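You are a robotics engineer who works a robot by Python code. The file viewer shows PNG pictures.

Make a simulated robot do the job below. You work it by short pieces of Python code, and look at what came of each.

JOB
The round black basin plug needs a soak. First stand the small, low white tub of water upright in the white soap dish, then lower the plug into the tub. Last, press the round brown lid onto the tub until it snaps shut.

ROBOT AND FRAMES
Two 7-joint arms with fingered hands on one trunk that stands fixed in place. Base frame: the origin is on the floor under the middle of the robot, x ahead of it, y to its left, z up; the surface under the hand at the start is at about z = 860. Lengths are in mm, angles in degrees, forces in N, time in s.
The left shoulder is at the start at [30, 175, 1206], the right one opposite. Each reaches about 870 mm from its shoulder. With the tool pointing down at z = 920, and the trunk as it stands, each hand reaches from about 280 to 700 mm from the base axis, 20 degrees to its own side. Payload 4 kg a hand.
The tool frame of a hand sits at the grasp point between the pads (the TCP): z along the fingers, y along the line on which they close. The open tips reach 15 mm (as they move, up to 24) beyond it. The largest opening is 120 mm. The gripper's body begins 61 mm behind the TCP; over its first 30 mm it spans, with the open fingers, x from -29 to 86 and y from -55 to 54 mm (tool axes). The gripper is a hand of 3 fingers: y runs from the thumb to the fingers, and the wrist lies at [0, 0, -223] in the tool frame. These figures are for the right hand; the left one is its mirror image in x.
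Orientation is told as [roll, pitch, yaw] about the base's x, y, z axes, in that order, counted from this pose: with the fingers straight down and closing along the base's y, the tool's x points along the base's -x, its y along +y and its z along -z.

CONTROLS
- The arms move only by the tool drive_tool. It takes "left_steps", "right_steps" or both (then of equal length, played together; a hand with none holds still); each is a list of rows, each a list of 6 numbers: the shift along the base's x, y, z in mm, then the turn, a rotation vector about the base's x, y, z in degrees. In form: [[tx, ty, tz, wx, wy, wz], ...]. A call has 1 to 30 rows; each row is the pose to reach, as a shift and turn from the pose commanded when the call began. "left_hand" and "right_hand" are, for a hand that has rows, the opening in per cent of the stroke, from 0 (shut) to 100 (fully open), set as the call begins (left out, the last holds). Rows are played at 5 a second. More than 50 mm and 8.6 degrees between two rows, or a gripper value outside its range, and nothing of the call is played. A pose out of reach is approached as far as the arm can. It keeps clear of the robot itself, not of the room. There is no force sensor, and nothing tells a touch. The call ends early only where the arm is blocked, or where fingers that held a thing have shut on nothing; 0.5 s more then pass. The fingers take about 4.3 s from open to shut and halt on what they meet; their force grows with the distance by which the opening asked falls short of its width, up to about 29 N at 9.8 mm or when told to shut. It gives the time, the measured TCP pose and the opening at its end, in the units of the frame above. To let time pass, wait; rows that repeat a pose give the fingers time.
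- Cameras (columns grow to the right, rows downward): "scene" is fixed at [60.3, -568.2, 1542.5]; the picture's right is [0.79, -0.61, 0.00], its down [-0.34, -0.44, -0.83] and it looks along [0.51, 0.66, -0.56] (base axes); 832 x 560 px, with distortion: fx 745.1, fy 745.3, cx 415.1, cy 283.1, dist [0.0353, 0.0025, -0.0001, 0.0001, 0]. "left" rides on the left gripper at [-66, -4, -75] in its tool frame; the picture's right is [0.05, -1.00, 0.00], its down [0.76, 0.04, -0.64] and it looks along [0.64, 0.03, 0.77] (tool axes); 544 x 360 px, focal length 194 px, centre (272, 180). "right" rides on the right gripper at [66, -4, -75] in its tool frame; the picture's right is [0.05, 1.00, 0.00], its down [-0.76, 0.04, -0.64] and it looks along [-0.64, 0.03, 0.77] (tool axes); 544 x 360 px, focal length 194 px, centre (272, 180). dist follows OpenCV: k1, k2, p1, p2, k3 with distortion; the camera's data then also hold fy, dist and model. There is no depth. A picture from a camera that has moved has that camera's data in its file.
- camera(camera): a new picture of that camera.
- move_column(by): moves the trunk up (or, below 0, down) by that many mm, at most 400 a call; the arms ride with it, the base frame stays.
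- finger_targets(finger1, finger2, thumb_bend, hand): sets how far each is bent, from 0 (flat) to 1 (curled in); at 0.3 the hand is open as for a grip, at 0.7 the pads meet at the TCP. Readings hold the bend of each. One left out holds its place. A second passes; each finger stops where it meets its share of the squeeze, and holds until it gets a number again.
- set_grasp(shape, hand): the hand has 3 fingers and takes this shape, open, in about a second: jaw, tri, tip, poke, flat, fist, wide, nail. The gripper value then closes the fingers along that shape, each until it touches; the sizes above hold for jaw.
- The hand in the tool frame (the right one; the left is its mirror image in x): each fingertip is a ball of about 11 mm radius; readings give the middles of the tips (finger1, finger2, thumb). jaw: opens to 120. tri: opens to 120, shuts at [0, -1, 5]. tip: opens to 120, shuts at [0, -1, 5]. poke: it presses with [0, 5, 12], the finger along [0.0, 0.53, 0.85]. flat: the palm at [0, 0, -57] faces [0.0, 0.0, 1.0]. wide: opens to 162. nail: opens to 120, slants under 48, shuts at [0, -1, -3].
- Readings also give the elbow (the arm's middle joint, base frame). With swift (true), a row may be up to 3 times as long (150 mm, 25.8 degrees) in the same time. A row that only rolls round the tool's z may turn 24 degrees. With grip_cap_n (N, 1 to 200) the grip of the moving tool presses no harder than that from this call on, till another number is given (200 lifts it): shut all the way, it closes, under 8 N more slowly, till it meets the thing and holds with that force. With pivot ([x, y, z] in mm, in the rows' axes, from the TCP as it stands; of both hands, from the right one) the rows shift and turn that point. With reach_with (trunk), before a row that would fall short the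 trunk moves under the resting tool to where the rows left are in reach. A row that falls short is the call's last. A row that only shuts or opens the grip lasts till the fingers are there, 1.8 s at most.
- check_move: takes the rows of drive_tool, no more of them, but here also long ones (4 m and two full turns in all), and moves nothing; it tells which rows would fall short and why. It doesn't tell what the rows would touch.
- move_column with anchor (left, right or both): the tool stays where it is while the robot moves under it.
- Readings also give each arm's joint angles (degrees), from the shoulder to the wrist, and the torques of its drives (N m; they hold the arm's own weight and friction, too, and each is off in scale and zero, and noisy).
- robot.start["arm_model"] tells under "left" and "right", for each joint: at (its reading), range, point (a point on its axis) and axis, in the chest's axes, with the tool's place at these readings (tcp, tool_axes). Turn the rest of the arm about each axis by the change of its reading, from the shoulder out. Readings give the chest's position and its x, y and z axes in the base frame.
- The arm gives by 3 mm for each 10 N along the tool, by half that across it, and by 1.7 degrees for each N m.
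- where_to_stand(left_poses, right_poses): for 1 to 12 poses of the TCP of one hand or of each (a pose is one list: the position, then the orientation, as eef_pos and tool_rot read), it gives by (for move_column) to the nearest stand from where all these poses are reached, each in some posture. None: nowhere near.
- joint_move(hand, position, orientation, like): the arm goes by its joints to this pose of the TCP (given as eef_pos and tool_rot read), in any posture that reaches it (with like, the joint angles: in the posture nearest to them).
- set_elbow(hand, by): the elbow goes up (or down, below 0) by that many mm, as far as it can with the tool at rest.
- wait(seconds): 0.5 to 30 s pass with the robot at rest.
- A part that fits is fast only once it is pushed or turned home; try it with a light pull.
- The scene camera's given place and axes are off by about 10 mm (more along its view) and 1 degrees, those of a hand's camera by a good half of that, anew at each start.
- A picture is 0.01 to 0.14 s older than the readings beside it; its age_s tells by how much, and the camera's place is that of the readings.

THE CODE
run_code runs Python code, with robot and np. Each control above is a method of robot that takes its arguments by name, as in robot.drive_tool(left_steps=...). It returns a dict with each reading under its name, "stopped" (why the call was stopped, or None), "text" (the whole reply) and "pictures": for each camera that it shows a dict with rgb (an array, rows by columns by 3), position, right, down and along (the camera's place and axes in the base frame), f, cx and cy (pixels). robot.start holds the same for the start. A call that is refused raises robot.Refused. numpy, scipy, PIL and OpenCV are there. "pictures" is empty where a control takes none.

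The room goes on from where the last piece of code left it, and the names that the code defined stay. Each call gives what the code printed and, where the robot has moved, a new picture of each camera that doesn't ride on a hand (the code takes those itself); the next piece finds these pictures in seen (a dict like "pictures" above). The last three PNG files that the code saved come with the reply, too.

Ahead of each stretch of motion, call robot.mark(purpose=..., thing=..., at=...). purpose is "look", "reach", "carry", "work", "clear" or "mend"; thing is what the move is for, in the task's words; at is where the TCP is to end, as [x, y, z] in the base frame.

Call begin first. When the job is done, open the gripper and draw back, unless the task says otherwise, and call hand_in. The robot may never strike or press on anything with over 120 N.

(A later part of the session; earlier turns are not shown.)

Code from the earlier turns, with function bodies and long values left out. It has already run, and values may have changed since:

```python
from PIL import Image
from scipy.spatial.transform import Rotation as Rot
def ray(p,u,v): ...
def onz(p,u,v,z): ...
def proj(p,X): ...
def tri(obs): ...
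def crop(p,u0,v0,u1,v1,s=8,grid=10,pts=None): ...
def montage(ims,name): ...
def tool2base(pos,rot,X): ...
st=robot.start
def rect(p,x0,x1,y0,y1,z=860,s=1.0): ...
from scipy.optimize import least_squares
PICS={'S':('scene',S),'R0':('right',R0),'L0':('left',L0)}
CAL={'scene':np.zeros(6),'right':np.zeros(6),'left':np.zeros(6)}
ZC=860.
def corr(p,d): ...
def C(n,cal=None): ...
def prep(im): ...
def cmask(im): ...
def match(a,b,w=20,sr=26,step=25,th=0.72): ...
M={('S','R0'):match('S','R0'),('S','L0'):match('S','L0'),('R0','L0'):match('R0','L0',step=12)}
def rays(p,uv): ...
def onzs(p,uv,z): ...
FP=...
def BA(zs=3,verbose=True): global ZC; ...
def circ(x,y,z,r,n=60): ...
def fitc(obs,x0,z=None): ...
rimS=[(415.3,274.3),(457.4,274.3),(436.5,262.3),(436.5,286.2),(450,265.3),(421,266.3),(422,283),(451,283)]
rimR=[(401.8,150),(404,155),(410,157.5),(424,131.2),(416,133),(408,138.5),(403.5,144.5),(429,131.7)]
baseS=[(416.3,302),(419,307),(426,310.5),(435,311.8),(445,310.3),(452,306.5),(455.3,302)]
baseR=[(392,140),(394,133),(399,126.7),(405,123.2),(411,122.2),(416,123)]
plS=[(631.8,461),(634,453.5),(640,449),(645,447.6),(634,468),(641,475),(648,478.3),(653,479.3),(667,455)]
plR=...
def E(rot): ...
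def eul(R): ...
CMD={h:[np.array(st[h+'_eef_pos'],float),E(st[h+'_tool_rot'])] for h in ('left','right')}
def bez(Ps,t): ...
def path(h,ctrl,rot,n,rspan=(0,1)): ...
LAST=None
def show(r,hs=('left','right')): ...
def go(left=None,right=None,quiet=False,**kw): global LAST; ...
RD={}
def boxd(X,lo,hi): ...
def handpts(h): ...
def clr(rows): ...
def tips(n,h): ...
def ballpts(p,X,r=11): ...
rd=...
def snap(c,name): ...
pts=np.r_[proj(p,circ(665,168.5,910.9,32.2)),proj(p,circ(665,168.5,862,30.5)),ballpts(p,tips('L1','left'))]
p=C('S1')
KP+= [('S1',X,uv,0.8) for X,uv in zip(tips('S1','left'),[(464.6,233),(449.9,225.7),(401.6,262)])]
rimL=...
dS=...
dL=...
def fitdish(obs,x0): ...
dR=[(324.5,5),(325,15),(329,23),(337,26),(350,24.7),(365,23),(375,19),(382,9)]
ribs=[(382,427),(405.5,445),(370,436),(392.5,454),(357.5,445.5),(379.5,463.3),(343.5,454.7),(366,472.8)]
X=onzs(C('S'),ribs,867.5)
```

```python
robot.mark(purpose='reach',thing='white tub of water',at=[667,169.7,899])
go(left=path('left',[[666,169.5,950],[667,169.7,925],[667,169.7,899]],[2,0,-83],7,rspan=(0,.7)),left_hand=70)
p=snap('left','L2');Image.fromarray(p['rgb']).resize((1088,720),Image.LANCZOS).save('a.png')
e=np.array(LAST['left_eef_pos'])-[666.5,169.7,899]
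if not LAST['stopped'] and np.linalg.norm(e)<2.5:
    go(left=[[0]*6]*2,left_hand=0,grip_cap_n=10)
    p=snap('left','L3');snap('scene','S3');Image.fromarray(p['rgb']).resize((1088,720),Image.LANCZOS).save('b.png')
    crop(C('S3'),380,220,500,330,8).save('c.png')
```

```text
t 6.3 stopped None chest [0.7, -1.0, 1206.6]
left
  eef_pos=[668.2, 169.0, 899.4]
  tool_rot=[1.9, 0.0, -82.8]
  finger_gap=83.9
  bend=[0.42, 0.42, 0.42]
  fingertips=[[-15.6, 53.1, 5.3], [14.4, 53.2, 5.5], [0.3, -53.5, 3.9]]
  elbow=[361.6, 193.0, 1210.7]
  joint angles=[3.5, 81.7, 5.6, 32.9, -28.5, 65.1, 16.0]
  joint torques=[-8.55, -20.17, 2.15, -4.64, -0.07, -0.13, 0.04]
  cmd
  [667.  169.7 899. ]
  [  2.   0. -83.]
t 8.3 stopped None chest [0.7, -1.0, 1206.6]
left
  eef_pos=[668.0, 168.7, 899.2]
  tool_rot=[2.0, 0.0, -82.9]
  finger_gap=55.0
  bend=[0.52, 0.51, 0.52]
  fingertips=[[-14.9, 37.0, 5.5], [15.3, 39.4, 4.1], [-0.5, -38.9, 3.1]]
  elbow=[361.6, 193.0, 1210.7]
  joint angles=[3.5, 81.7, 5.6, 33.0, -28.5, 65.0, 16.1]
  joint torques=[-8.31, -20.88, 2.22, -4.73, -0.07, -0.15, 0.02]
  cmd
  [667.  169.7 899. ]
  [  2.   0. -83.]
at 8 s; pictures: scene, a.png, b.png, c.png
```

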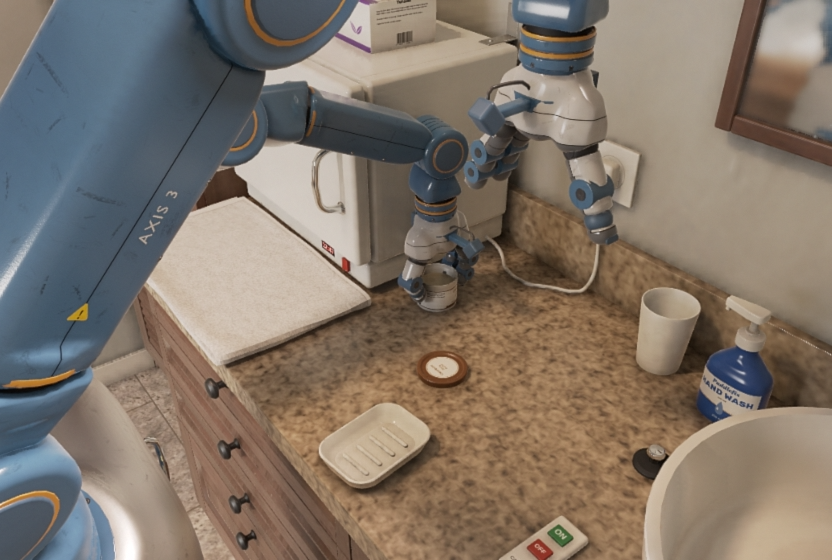

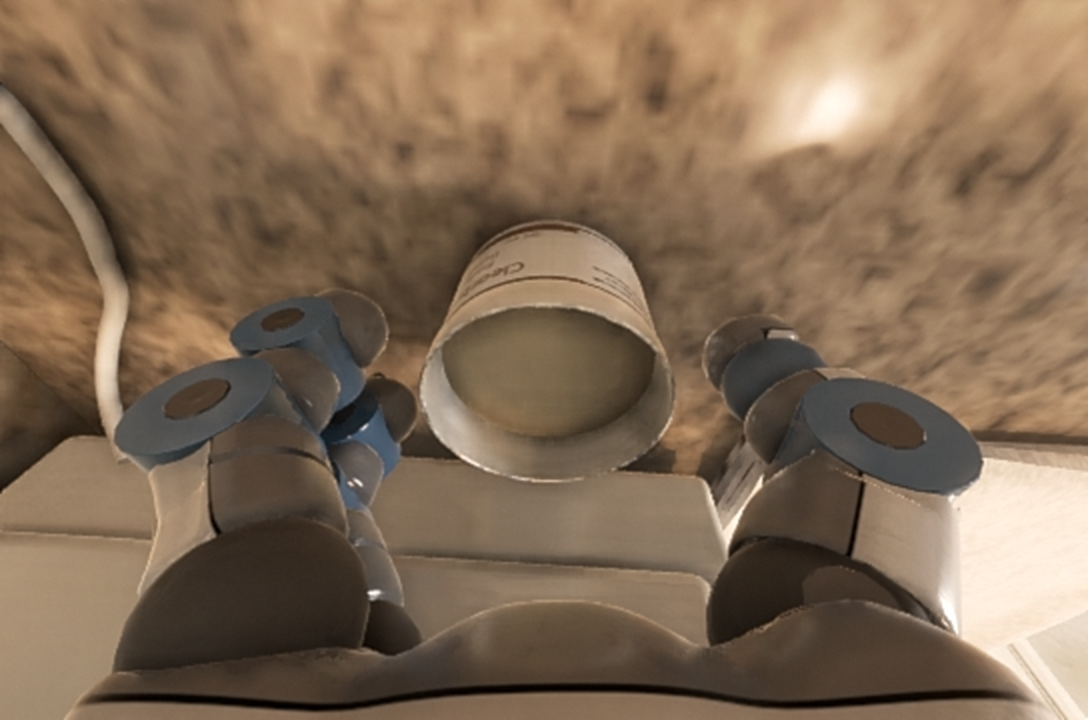

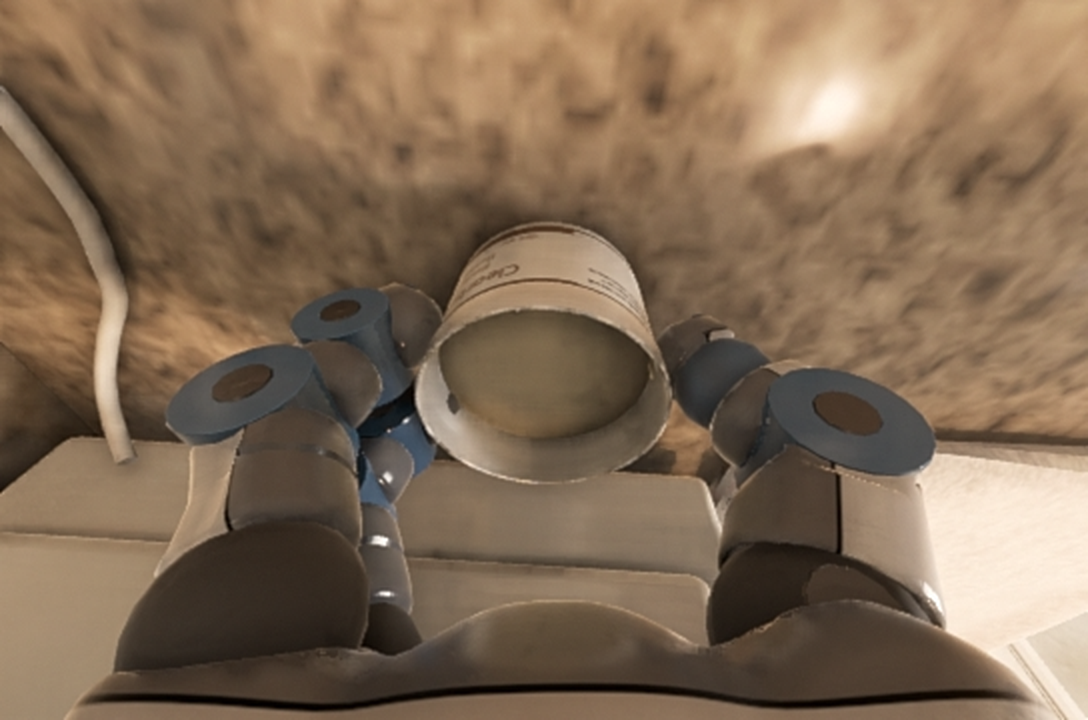

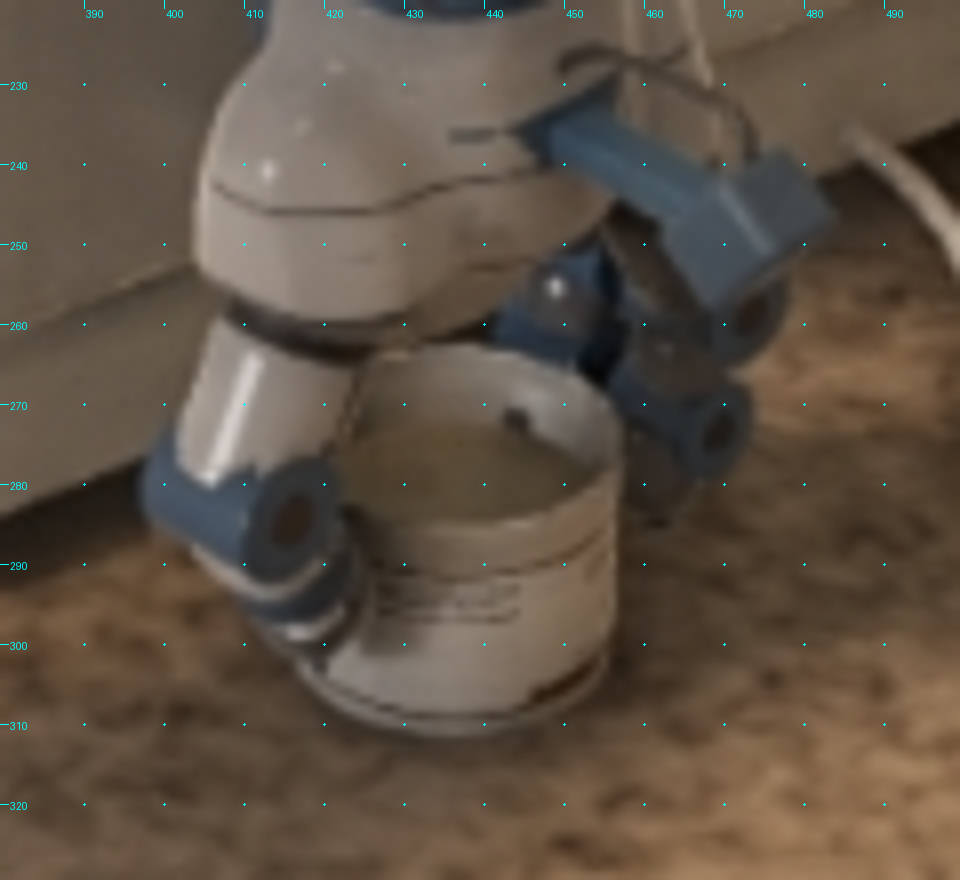

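```python
M['L1','L2']=match('L1','L2',w=14,step=12,sr=8);M['S1','L2']=match('S1','L2',step=14,sr=8)
BA(verbose=False)
p=C('L3')
pts=np.r_[proj(p,circ(668,170.5,910,31.9)),proj(p,circ(668,170.5,861,30.5)),ballpts(p,tips('L3','left'))]
crop(p,180,100,370,255,6,pts=pts).save('a.png')
```

```text
{'scene': array([ 6.26,  8.9 , 21.01,  0.1 , -0.73, -0.31]), 'right': array([ 0.51, -2.09, 13.47,  0.22, -0.45,  0.42]), 'left': array([ 3.88, -4.34, -8.67, -1.19, -0.2 ,  0.44])} 864.9856101343998 
sd [2.58 1.05 1.86 0.06 0.15 0.12 0.89 0.93 1.19 0.09 0.16 0.16 0.5  0.73
 0.82 0.09 0.14 0.17 0.79]
at 8 s; pictures: a.png
```

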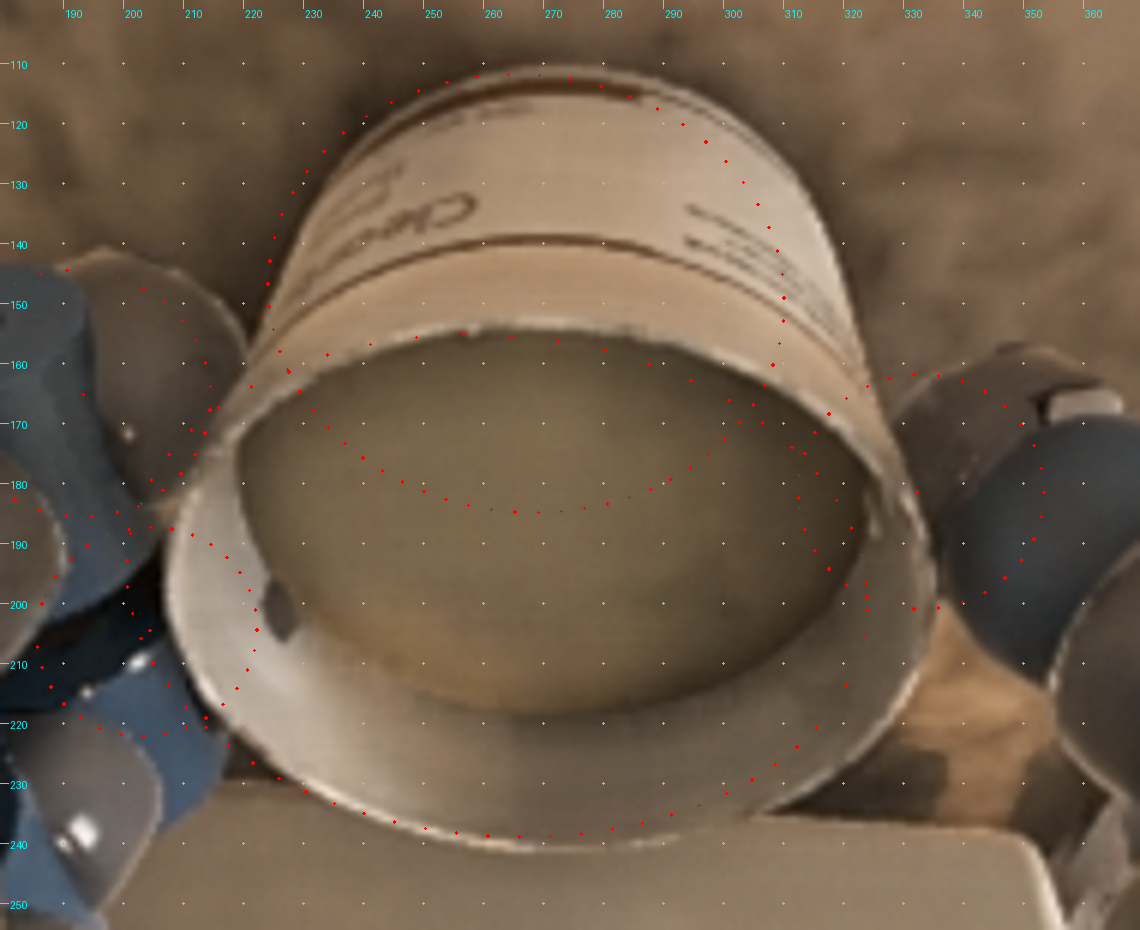

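```python
GRP={'L0':'l0','R0':'r0','L1':'l1','L2':'l2','L3':'l2'};NU={}
def nuis(p,n,nu):
    g=GRP.get(n)
    if g is None or g not in nu: return p
    d=nu[g];c=np.array(RD[n][PICS[n][0]+'_eef_pos']);R=Rot.from_rotvec(np.radians(d[3:])).as_matrix()
    q=dict(p);q['position']=c+R@(p['position']-c)+d[:3]
    for k in('right','down','along'):q[k]=R@p[k]
    return q
def C(n,cal=None,nu=None):
    c,p=PICS[n]; return nuis(corr(p,(cal or CAL)[c]),n,NU if nu is None else nu)
SIL=[('L1',0,[(175,147),(184,155),(188.3,165),(186,175)]),('L1',1,[(190,189.3),(199,193),(203.5,202),(202,212)]),('L1',2,[(357.5,178),(361,167),(370,160)]),
     ('L3',0,[(207,143.5),(216,149.5),(220.5,157)]),('L3',2,[(330,166),(336,160)])]
CIR=[{'S':rimS,'R0':rimR,'L1':rimL}];CX=[np.array([667,169.7,910,32.])]
RB=10.5
def BA(zs=2,verbose=False):
    global ZC,RB
    gs=sorted(set(GRP.values()))
    def un(x): return {'scene':x[:6],'right':x[6:12],'left':x[12:18]},x[18],x[19],{g:x[20+6*i:26+6*i] for i,g in enumerate(gs)},x[20+6*len(gs):].reshape(-1,4)
    MM={k:(np.array([q[1] for q in m]),np.array([q[3] for q in m])) for k,m in M.items() if len(m)>=3}
    def f(x,det=False):
        cal,z,rb,nu,cx=un(x);r=[];cs={n:C(n,cal,nu) for n in PICS};D={}
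        r.append(cal['scene']/[6,6,12,.7,.7,.7]);r.append(cal['right']/[3.5,3.5,7,.45,.45,.45]);r.append(cal['left']/[3.5,3.5,7,.45,.45,.45]);r.append([(z-860)/zs,(rb-10.7)/.5])
        for g in gs:r.append(nu[g]/[.7,.7,.7,.12,.12,.12])
        for (a,b),(ua,ub) in MM.items():
            e=(onzs(cs[a],ua,z)-onzs(cs[b],ub,z))[:,:2]
            D[a,b]=(len(ua),np.median(np.linalg.norm(e,axis=1)).round(2))
            e=e/np.sqrt(1+(e**2).sum(1,keepdims=True)/4)
            r.append(e.ravel()/max(0.5,np.sqrt(len(ua))/14))
        for i,k in enumerate(KP):
            n,X,uv,s=k[:4]
            if len(k)>4: X=X+nu[k[4]][:3]
            e=proj(cs[n],X)[0]-uv;r.append(e/s);D['kp',i,n]=e.round(1)
        for i,o in enumerate(FP):
            X,_=tri([(cs[n],u,v) for n,u,v in o])
            e=np.concatenate([proj(cs[n],X)[0]-(u,v) for n,u,v in o]);r.append(e/0.7);D['fp',i]=(X,e.round(1))
        for n,k,uv in SIL:
            h=PICS[n][0];p=C(n,cal,{});d=rays(p,uv);d/=np.linalg.norm(d,axis=1,keepdims=True)
            e=np.linalg.norm(np.cross(d,tips(n,h)[k]-p['position']),axis=1)-rb;r.append(e/0.7);D['sil',n,k]=e
        for i,(o,c) in enumerate(zip(CIR,cx)):
            for n,uv in o.items():
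                e=np.linalg.norm(onzs(cs[n],uv,c[2])[:,:2]-c[:2],axis=1)-c[3]
                r.append(e/max(.4,0.6*np.linalg.norm(c[:3]-cs[n]['position'])/cs[n]['f']));D['cir',i,n]=np.abs(e).max()
        return D if det else np.concatenate(r)
    x0=np.concatenate([CAL['scene'],CAL['right'],CAL['left'],[ZC,RB]]+[NU.get(g,np.zeros(6)) for g in gs]+CX)
    s=least_squares(f,x0,max_nfev=25)
    cal,ZC,RB,nu,cx=un(s.x);CAL.update(cal);NU.update(nu);CX[:]=list(cx)
    sd=np.sqrt(np.diag(np.linalg.inv(s.jac.T@s.jac)))
    with np.printoptions(precision=2):
        print(CAL,'ZC',ZC,'RB',RB,'\nsd',sd[:20],'\n',NU,'\n',CX)
        if verbose:
            for k,v in f(s.x,True).items(): print(k,v)
KP[:]=[k[:4]+(g,) for k,g in zip(KP,['r0']*3+['l0']+['l1']*3)]
BA(verbose=True)
rimL3=[(206.7,197),(210,213),(220,224.7),(240,235.7),(270,241.5),(300,237),(322,225),(332,212),(335.5,197),(330,179),(315,165),(295,155.7),(270,152.4),(245,155.7),(225,164),(212,177)]
for z in (909,910,911):print(z,fitc({'L3':rimL3},[665,170,910,32],z=z))
print(fitc({'L3':[(236,126),(247,116.5),(260,111.6),(273,110.2),(288,112),(302,118),(313,129)]},[665,170,910,32],z=ZC+.5))
p=C('L3')
```

```text
{'scene': array([ 4.6 ,  8.93, 17.58,  0.13, -0.63, -0.33]), 'right': array([ 1.93, -2.  , 13.8 ,  0.07, -0.47,  0.39]), 'left': array([-0.69, -0.04, -4.33,  0.03, -0.06,  0.39])} ZC 861.5565181965457 RB 10.876151700854098 
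sd [2.03 0.98 2.57 0.05 0.11 0.08 0.99 0.78 1.31 0.14 0.15 0.15 0.35 0.41
 0.69 0.12 0.11 0.12 0.74 0.27] 
 {'l0': array([ 0.01, -0.06, -0.07,  0.09, -0.  , -0.05]), 'l1': array([-0.27,  0.85,  0.44, -0.02,  0.09,  0.02]), 'l2': array([-0.09, -0.81, -0.66, -0.  ,  0.02,  0.  ]), 'r0': array([ 0.31,  0.08,  0.24, -0.01,  0.  , -0.04])} 
 [array([666.53, 170.92, 910.64,  31.91])]
('S', 'R0') (227, np.float64(0.13))
('S', 'L0') (31, np.float64(0.14))
('R0', 'L0') (52, np.float64(0.18))
('S1', 'L1') (121, np.float64(0.19))
('R0', 'L1') (113, np.float64(0.17))
('L1', 'L2') (99, np.float64(0.4))
('S1', 'L2') (35, np.float64(0.27))
('kp', 0, 'S') [-0.2  0.5]
('kp', 1, 'S') [-0.8  0.8]
('kp', 2, 'S') [ 0.3 -0.1]
('kp', 3, 'S') [-0.3 -0.3]
('kp', 4, 'S1') [-0.2  0.3]
('kp', 5, 'S1') [-0.1  0.4]
('kp', 6, 'S1') [0.6 0.1]
('fp', 0) (array([568.47,  35.07, 869.67]), array([-0.3, -0.1, -0.2,  0.1]))
('fp', 1) (array([ 659.34, -244.32,  887.22]), array([-0.2,  0.1, -0.1,  0.1]))
('fp', 2) (array([ 493.62, -253.25,  875.56]), array([-0.1,  0. , -0. ,  0. ]))
('fp', 3) (array([ 464.35, -253.12,  875.12]), array([-0.2,  0. , -0.1,  0.1]))
('fp', 4) (array([439.22,  -8.66, 868.82]), array([ 0.1, -0. , -0.1,  0.1]))
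('fp', 5) (array([444.74, -50.86, 869.34]), array([ 0.7, -0.2, -0.6,  0.5]))
('fp', 6) (array([377.2 , -17.13, 867.16]), array([ 0.3, -0. , -0.2,  0.1]))
('fp', 7) (array([382.98, -58.39, 869.24]), array([ 0.9, -0.2, -0.6,  0.5]))
('sil', 'L1', 0) [ 0.73  0.18  0.08 -0.38]
('sil', 'L1', 1) [ 0.05  0.59  0.16 -0.21]
('sil', 'L1', 2) [0.19 0.78 0.98]
('sil', 'L3', 0) [-1.   -0.23  0.42]
('sil', 'L3', 2) [-1.52 -0.48]
('cir', 0, 'S') 1.6881726675560245
('cir', 0, 'R0') 1.511479492640035
('cir', 0, 'L1') 0.5285752097276593
909 (array([667.9, 172.8, 910. ,  32.6]), np.float64(0.62))
910 (array([668. , 171.7, 910. ,  32.1]), np.float64(0.62))
911 (array([668. , 170.6, 910. ,  31.6]), np.float64(0.61))
(array([667.3, 172.6, 914.5,  32.2]), np.float64(0.2))
at 8 s; pictures: none, as the robot has not moved
```

```python
robot.mark(purpose='carry',thing='white tub of water',at=[415.4,-36.6,906])
rows=path('left',[[665,167,985],[560,80,975],[420,-33,985],[415.4,-36.6,932]],None,24)
print(np.array(rows)[:,:3]+CMD['left'][0])
ck=robot.check_move(left_steps=rows)['text'];print(ck)
if 'every row' in ck:
    go(left=rows)
    p=snap('left','L4');snap('scene','S4');Image.fromarray(p['rgb']).resize((1632,1080),Image.LANCZOS).save('a.png')
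    crop(C('S4'),300,320,460,500,6).save('b.png')
```

```text
[[666.9 169.6 900.6]
 [666.6 169.3 905.3]
 [665.5 168.3 913. ]
 [662.6 165.7 923. ]
 [656.7 160.8 934.1]
 [647.4 153.  944.6]
 [635.1 142.7 953.3]
 [620.4 130.6 960.1]
 [604.  117.1 965.2]
 [586.5 102.6 968.8]
 [568.1  87.5 971.2]
 [549.3  72.2 972.5]
 [530.5  56.8 972.9]
 [512.   41.7 972.5]
 [494.2  27.2 971.2]
 [477.3  13.5 969.1]
 [461.8   0.9 966.1]
 [447.9 -10.4 962.2]
 [436.  -20.  957.3]
 [426.6 -27.6 951.3]
 [420.1 -32.9 944.6]
 [416.7 -35.6 938.1]
 [415.6 -36.5 933.6]
 [415.4 -36.6 932. ]]
every row is in reach
left fingertips at the last pose, as now bent (base frame): [[454.0, -47.0, 928.0], [452.0, -16.0, 928.0], [377.0, -42.0, 927.0]]
t 13.4 stopped None chest [0.8, -0.6, 1205.1]
left
  eef_pos=[416.1, -37.7, 931.7]
  tool_rot=[2.0, 0.0, -82.9]
  finger_gap=54.4
  bend=[0.52, 0.51, 0.52]
  fingertips=[[-14.9, 37.0, 5.5], [15.1, 38.2, 4.5], [-0.5, -38.9, 3.1]]
  elbow=[287.8, 101.2, 1404.1]
  joint angles=[-28.2, 54.9, -2.8, 107.7, -35.6, 29.7, 66.2]
  joint torques=[-5.73, -15.27, 2.6, -3.52, -0.1, -0.08, -0.06]
  cmd
  [415.4 -36.6 932. ]
  [  2.   0. -83.]
at 13 s; pictures: scene, a.png, b.png
```

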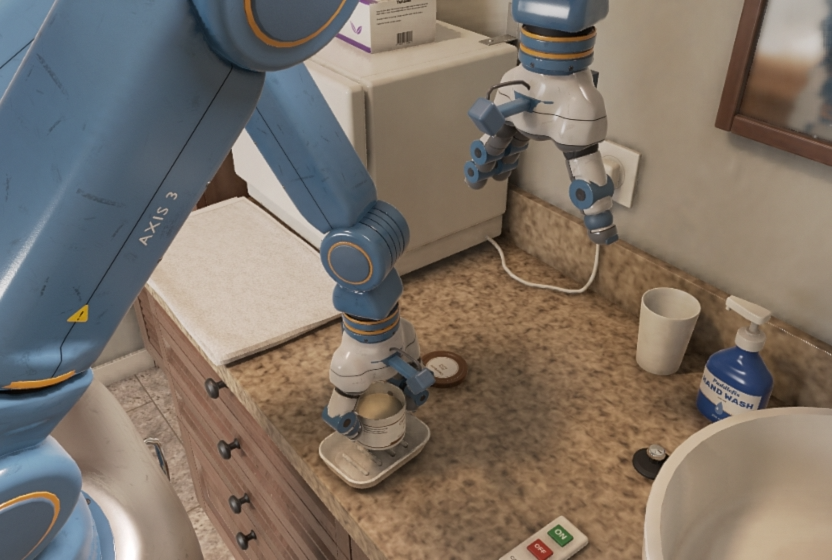

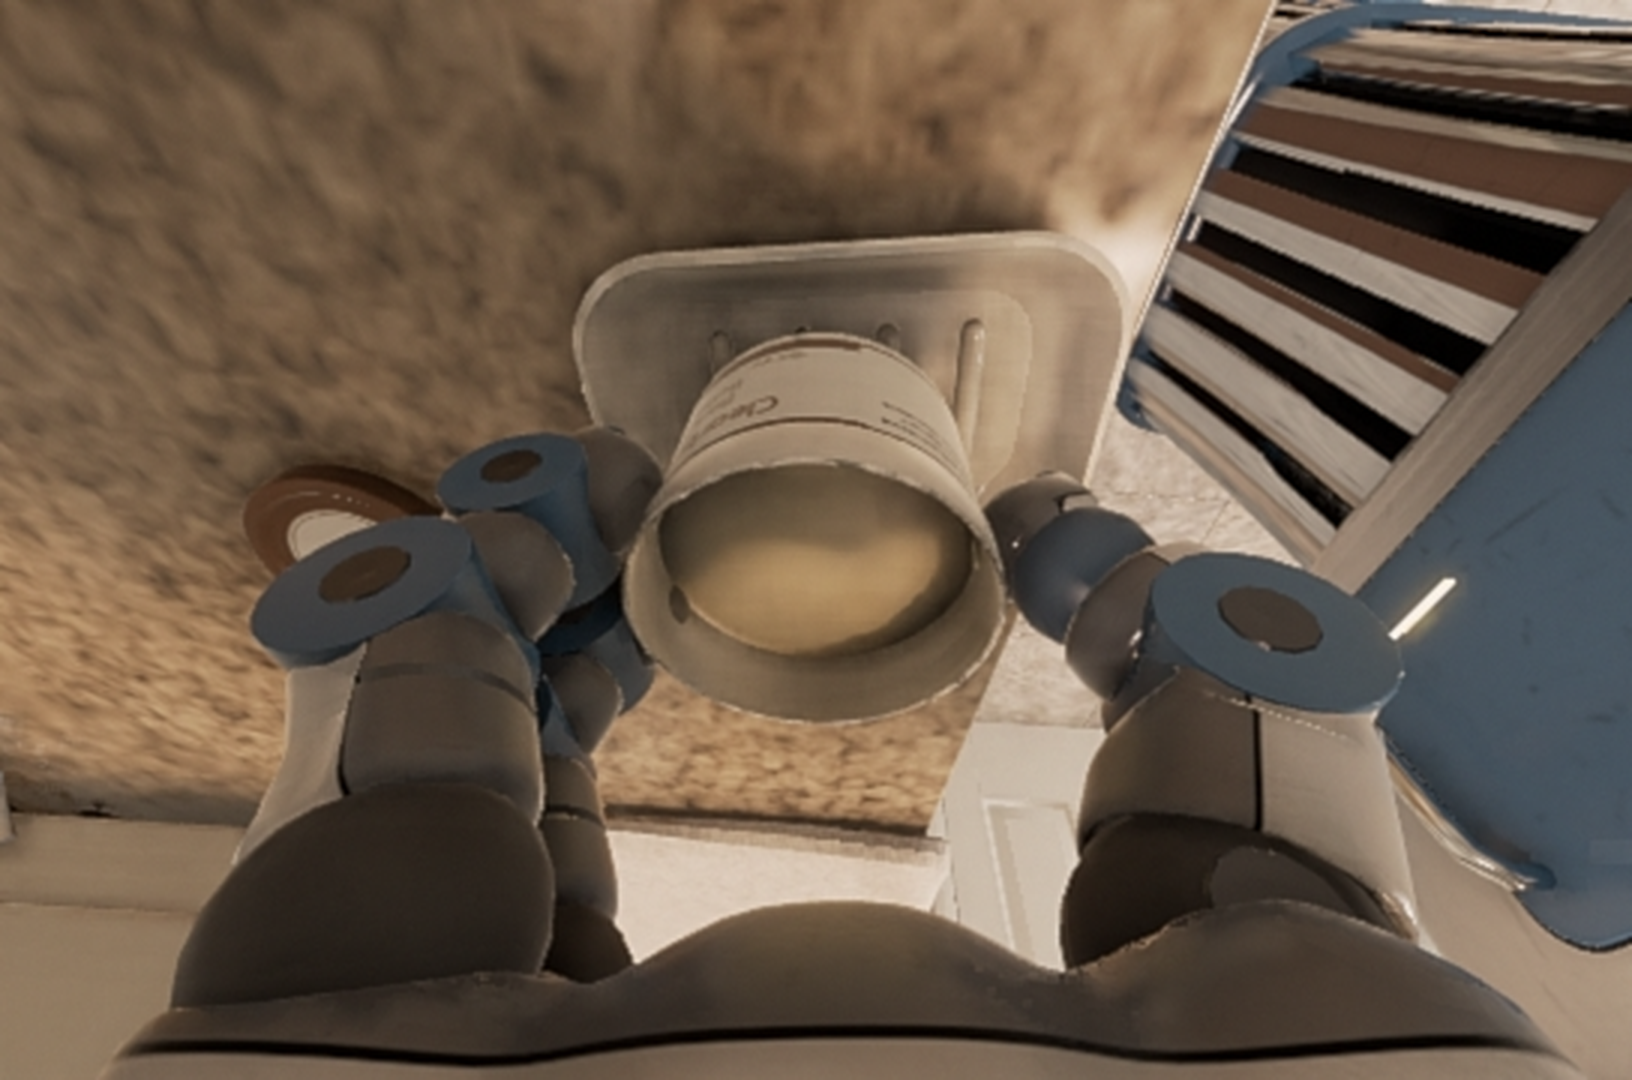

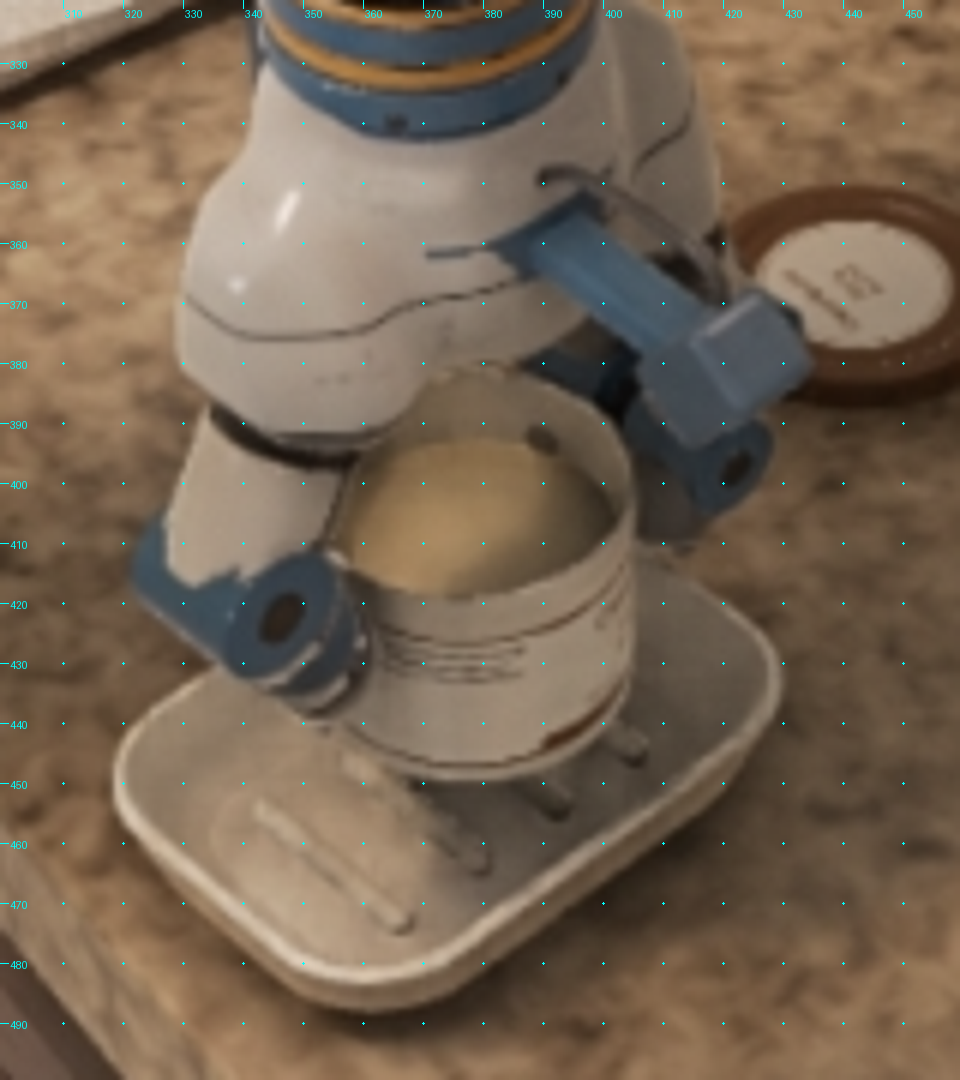

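```python
GRP['L4']='l4'
M['S4','L4']=match('S4','L4',step=14,sr=8);M['R0','L4']=match('R0','L4',step=14,sr=8);M['L0','L4']=match('L0','L4',step=14,sr=8)
rimS4=[(380,380),(392,382.5),(401,389),(405.3,399),(403,407),(396,414),(386,418.3),(375,419.3),(364,417),(357.5,411.5)]
CIR.append({'S4':rimS4,'L4':[(u,v-0.5) for u,v in rimL3]});CX.append(np.array([416,-34,943,32.]))
BA()
dL4=[(u/3-.33,v/3-.33) for u,v in [(593,420),(573,345),(580,300),(610,267),(660,251),(800,243),(1000,231),(1060,233),(1105,256),(1128,300),(1126,340),(1108,420),(1093,480)]]
print(fitdish({'S':dS,'L0':dL,'R0':dR,'L4':dL4},[410,-35,882,60,42,20,7]))
for a,b in [((366,472.8),(973,328)),((379.5,463.3),(888,333)),((405.5,445),(722,339))]:
    print(tri([(C('S'),*a),(C('L4'),b[0]/3-.33,b[1]/3-.33)]))
X=onzs(C('S'),ribs,868);print(X.mean(0))
crop(C('L4'),180,65,390,250,6,pts=proj(C('L4'),circ(*CX[1]))).save('a.png')
```

```text
{'scene': array([ 3.9 ,  9.41, 17.71,  0.15, -0.6 , -0.32]), 'right': array([ 1.94, -2.18, 13.68,  0.04, -0.48,  0.42]), 'left': array([-0.64,  0.09, -4.45,  0.07, -0.08,  0.37])} ZC 861.5476621395112 RB 10.831757416780702 
sd [1.56 0.84 1.78 0.04 0.09 0.07 0.86 0.71 1.05 0.13 0.14 0.14 0.32 0.36
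 0.64 0.09 0.09 0.1  0.66 0.26] 
 {'l0': array([-0.02, -0.17, -0.08,  0.1 ,  0.05, -0.06]), 'l1': array([-0.22,  0.94,  0.36,  0.  ,  0.11,  0.  ]), 'l2': array([-0.03, -0.75, -0.76,  0.01,  0.04, -0.01]), 'r0': array([ 0.19,  0.13,  0.13, -0.01, -0.  , -0.05]), 'l4': array([ 0.05, -0.1 ,  0.3 , -0.08, -0.04,  0.05])} 
 [array([666.58, 170.97, 910.61,  31.92]), array([417.39, -35.82, 945.87,  31.13])]
(array([411.1, -34.2, 884.2,  61.8,  44.1,  23.6,   7.1]), np.float64(1.5430521550432417))
(array([382.3, -57.9, 869. ]), [0.4, 0.4])
(array([402.7, -55.4, 869.2]), [0.2, 0.2])
(array([443.1, -51.5, 870.5]), [0.0, 0.0])
[411.  -33.1 868. ]
at 13 s; pictures: a.png
```

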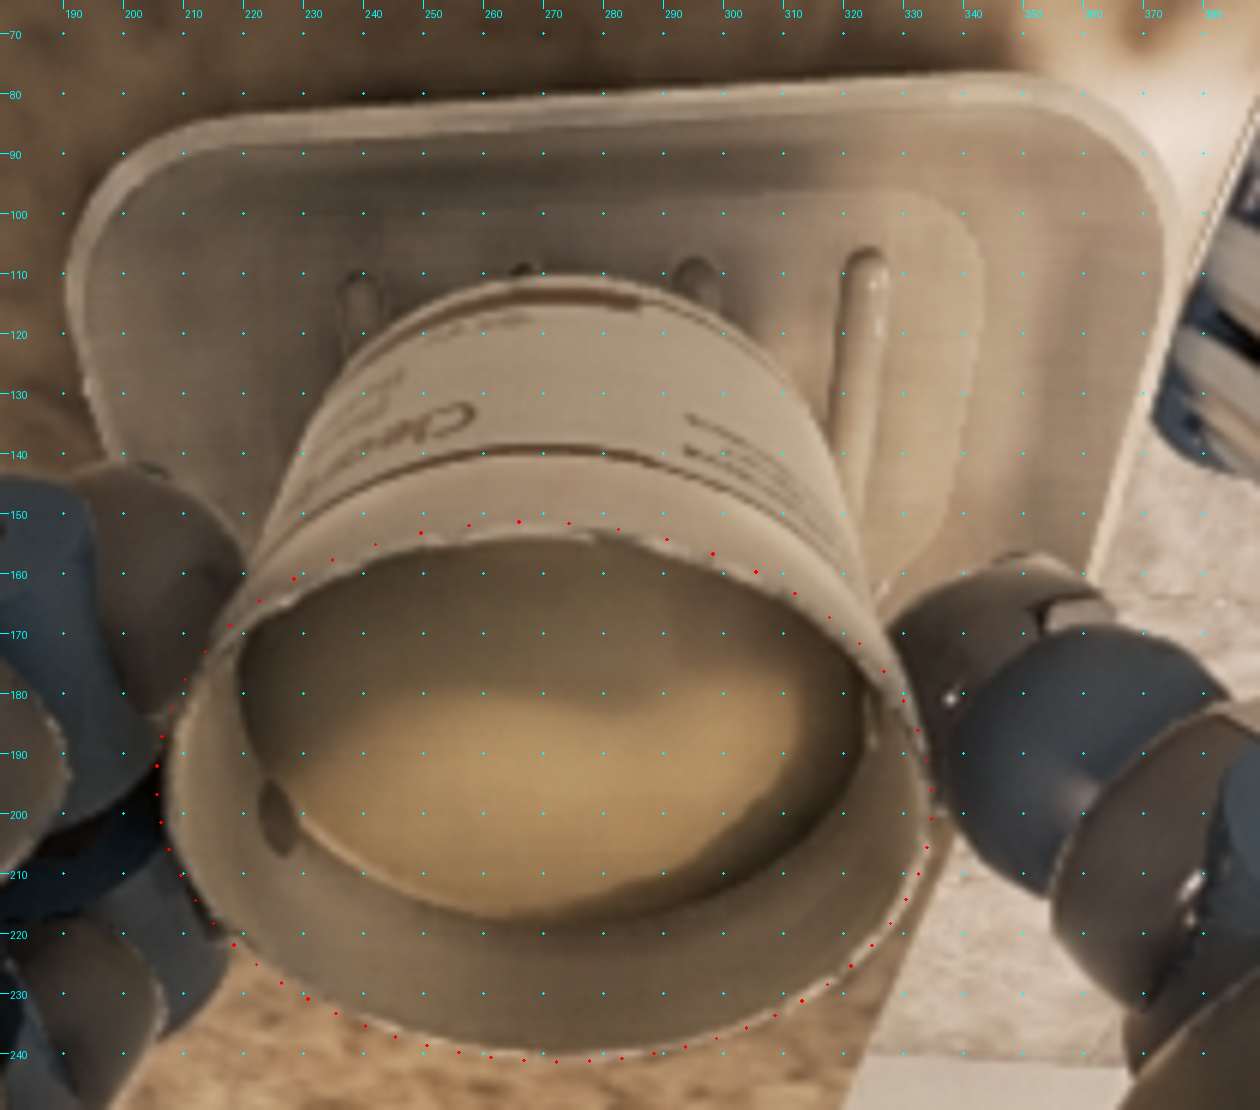

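```python
robot.mark(purpose='carry',thing='white tub of water',at=[415,-35,906])
go(left=path('left',[[415,-35,918],[415,-35,905.7]],None,6))
p=snap('left','L5');snap('scene','S5');GRP['L5']='l5'
crop(C('L5'),160,75,410,260,6).save('a.png')
crop(C('S5'),300,360,460,500,7).save('b.png')
```

```text
t 14.8 stopped None chest [0.4, -0.5, 1205.2]
left
  eef_pos=[414.2, -35.4, 907.6]
  tool_rot=[2.3, -0.2, -82.9]
  finger_gap=54.4
  bend=[0.52, 0.51, 0.52]
  fingertips=[[-14.9, 37.0, 5.5], [15.1, 38.2, 4.5], [-0.5, -38.9, 3.1]]
  elbow=[297.7, 94.8, 1387.3]
  joint angles=[-27.5, 58.3, -3.4, 107.2, -38.5, 26.8, 68.7]
  joint torques=[-5.8, -14.04, 1.93, -1.87, -0.1, 0.08, 0.0]
  cmd
  [415.  -35.  905.7]
  [  2.   0. -83.]
at 15 s; pictures: scene, a.png, b.png
```

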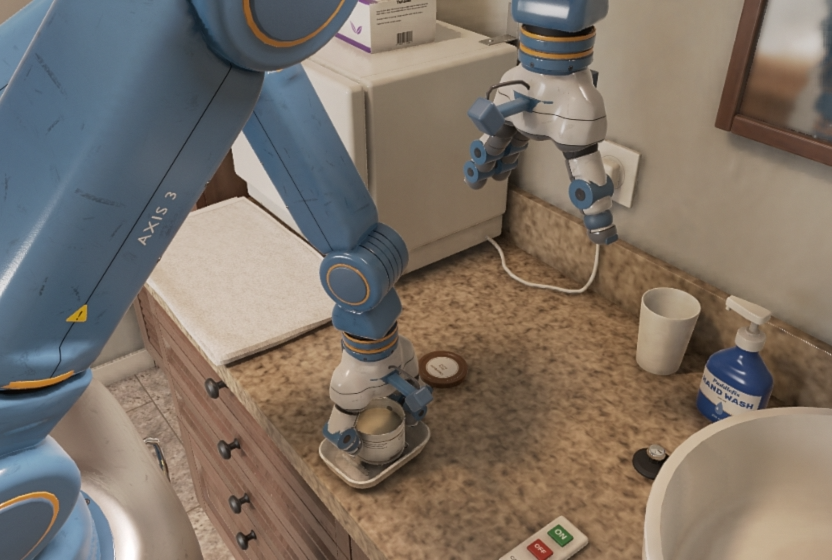

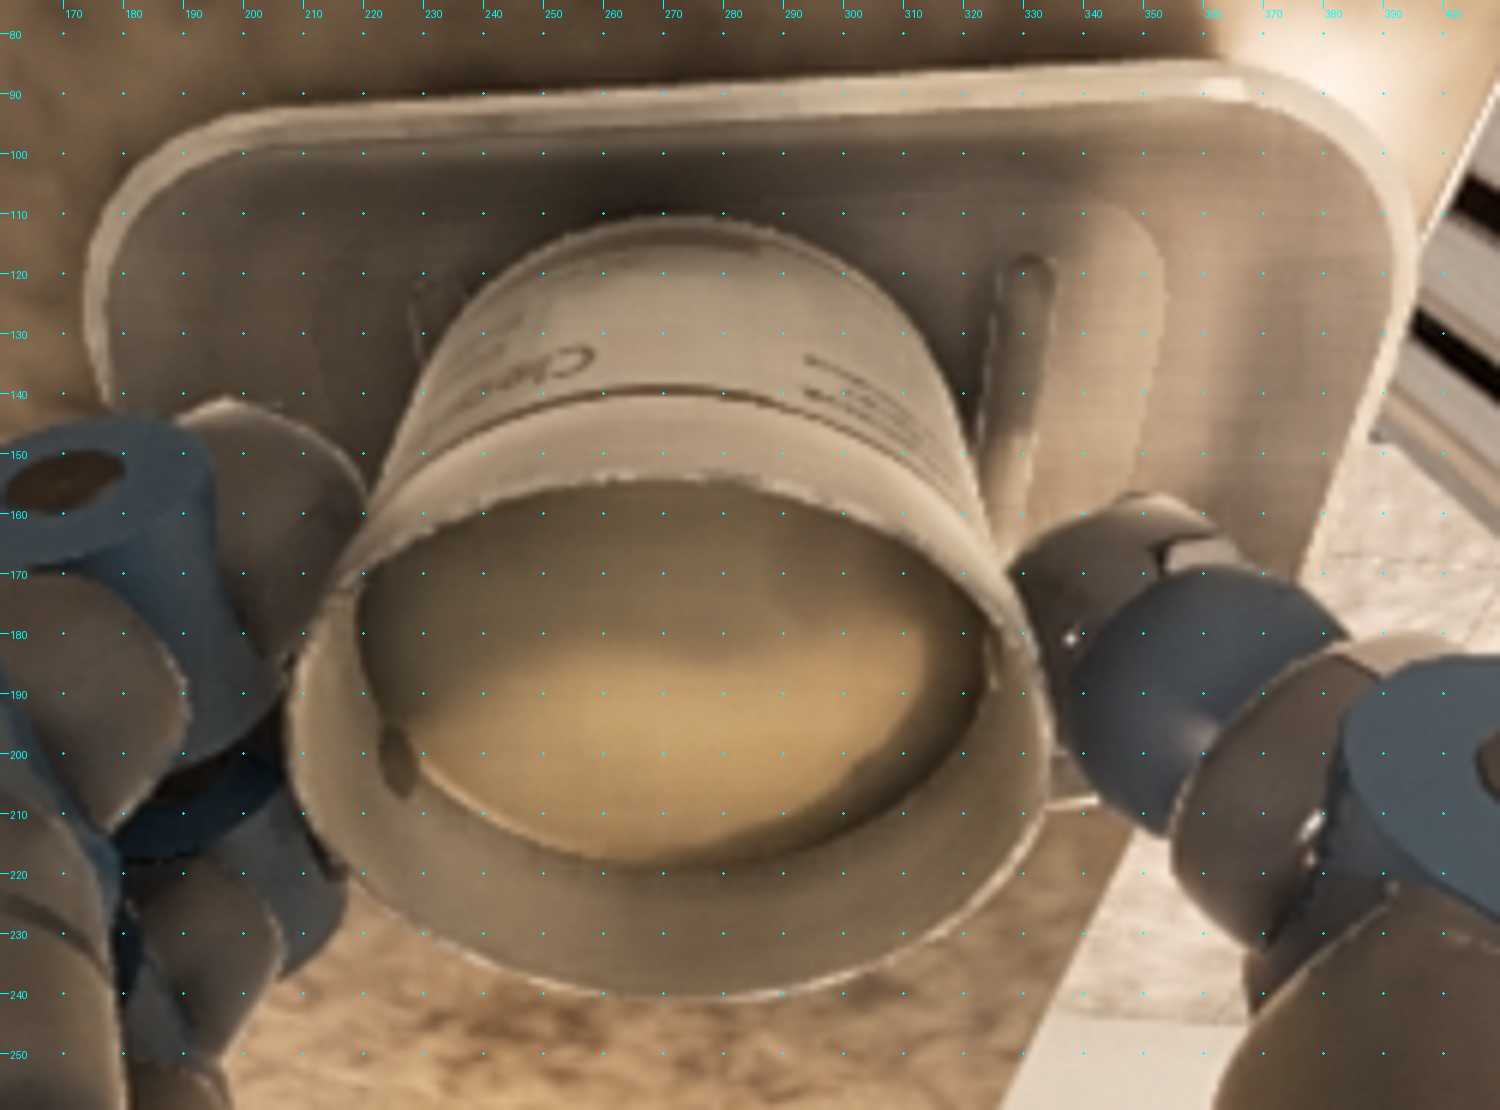

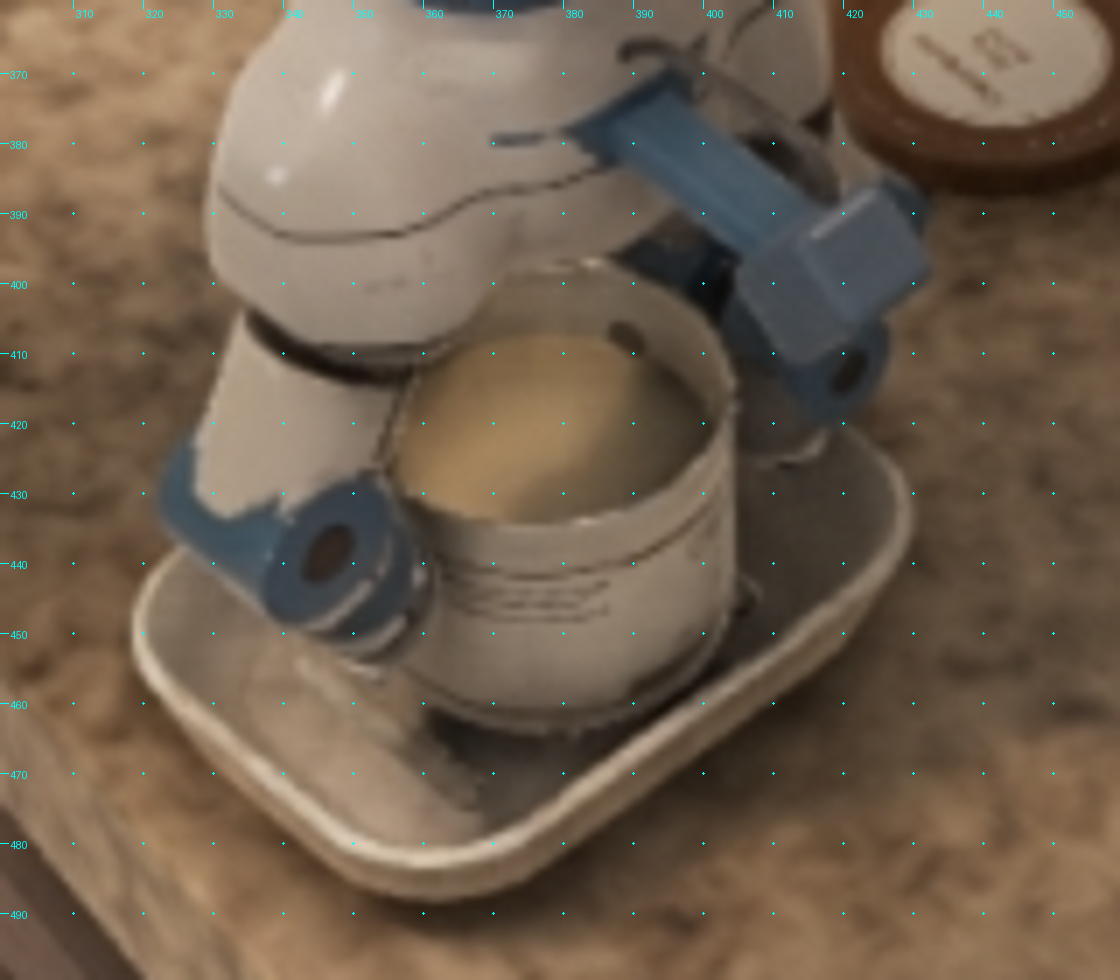

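```python
bS=[(643.5,535),(647,505),(657,477),(676,449),(704,427),(740,413),(785,407),(830,408)]
bR=[(167.5,150),(163,118),(150,87),(131,55),(108,22),(164,172)]
x,e=fitc({'S':bS,'R0':bR},[620,-500,985,200]);print(x,e,'dist plug',np.hypot(659-x[0],-244.5-x[1])-x[3])
montage([crop(C('S'),620,390,832,560,4,grid=20,pts=proj(C('S'),circ(*x,200))),crop(C('R0'),60,0,250,210,4,grid=20,pts=proj(C('R0'),circ(*x,200)))],'a.png')
print('lid',tri([(C(n),u,v) for n,u,v in FP[0]]),'knob',tri([(C(n),u,v) for n,u,v in FP[1]]))
print('plug',fitc({'S':plS,'R0':plR},[657,-245,863,23]))
N=19
rl=path('left',[[415,-35,985],[415,-35,990],[500,5,985],[566,35,990],[568,35,925]],[2,0,-83],N)
rr=path('right',[[610,-225,1130],[650,-243,1040],[655,-244,940]],[7,0,-90],N)
print(np.c_[np.array(rl)[:,:3]+CMD['left'][0],np.array(rr)[:,:3]+CMD['right'][0],np.array(rr)[:,5]])
print(robot.check_move(left_steps=rl,right_steps=rr)['text'])
```

```text
[ 591.7 -517.7 1001.   207.7] 5.13 dist plug 73.66247944629055
lid (array([568.4,  35.1, 869.6]), [0.4, 0.4]) knob (array([ 659.1, -244.3,  887.2]), [0.3, 0.3])
plug (array([ 659.7, -244.2,  863.7,   24.3]), np.float64(1.1))
[[ 415.   -35.   907.4  526.7 -151.6 1214.4   -0.6]
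 [ 415.   -35.   912.6  530.7 -155.1 1210.3   -2.4]
 [ 415.1  -35.   921.   537.2 -160.7 1203.5   -5.4]
 [ 415.4  -34.8  932.5  545.9 -168.1 1193.9   -9.5]
 [ 416.7  -34.2  946.6  556.5 -177.  1181.7  -14.5]
 [ 421.4  -32.   962.3  568.6 -186.8 1166.8  -20.4]
 [ 433.4  -26.4  974.8  581.5 -197.  1149.3  -26.9]
 [ 450.4  -18.5  980.9  594.7 -207.1 1129.6  -33.9]
 [ 469.1   -9.8  983.   607.6 -216.3 1107.8  -41.2]
 [ 488.1   -1.   982.6  619.4 -224.4 1084.6  -48.6]
 [ 506.8    7.7  980.4  629.7 -230.9 1060.6  -56. ]
 [ 524.4   15.7  976.3  638.  -235.9 1036.7  -63. ]
 [ 540.2   22.9  970.   644.4 -239.4 1013.8  -69.5]
 [ 553.    28.6  961.2  648.9 -241.6  992.9  -75.4]
 [ 561.5   32.4  950.5  651.8 -242.9  974.7  -80.4]
 [ 565.8   34.2  940.1  653.5 -243.6  959.9  -84.5]
 [ 567.5   34.9  931.9  654.5 -243.9  948.9  -87.4]
 [ 567.9   35.   926.7  654.9 -244.   942.3  -89.3]
 [ 568.    35.   925.   655.  -244.   940.   -89.9]]
every row is in reach
left fingertips at the last pose, as now bent (base frame): [[606.0, 24.0, 921.0], [605.0, 54.0, 921.0], [529.0, 30.0, 920.0]]
right fingertips at the last pose, as now bent (base frame): [[725.0, -230.0, 945.0], [725.0, -260.0, 945.0], [584.0, -245.0, 929.0]]
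at 15 s; pictures: scene, a.png
```

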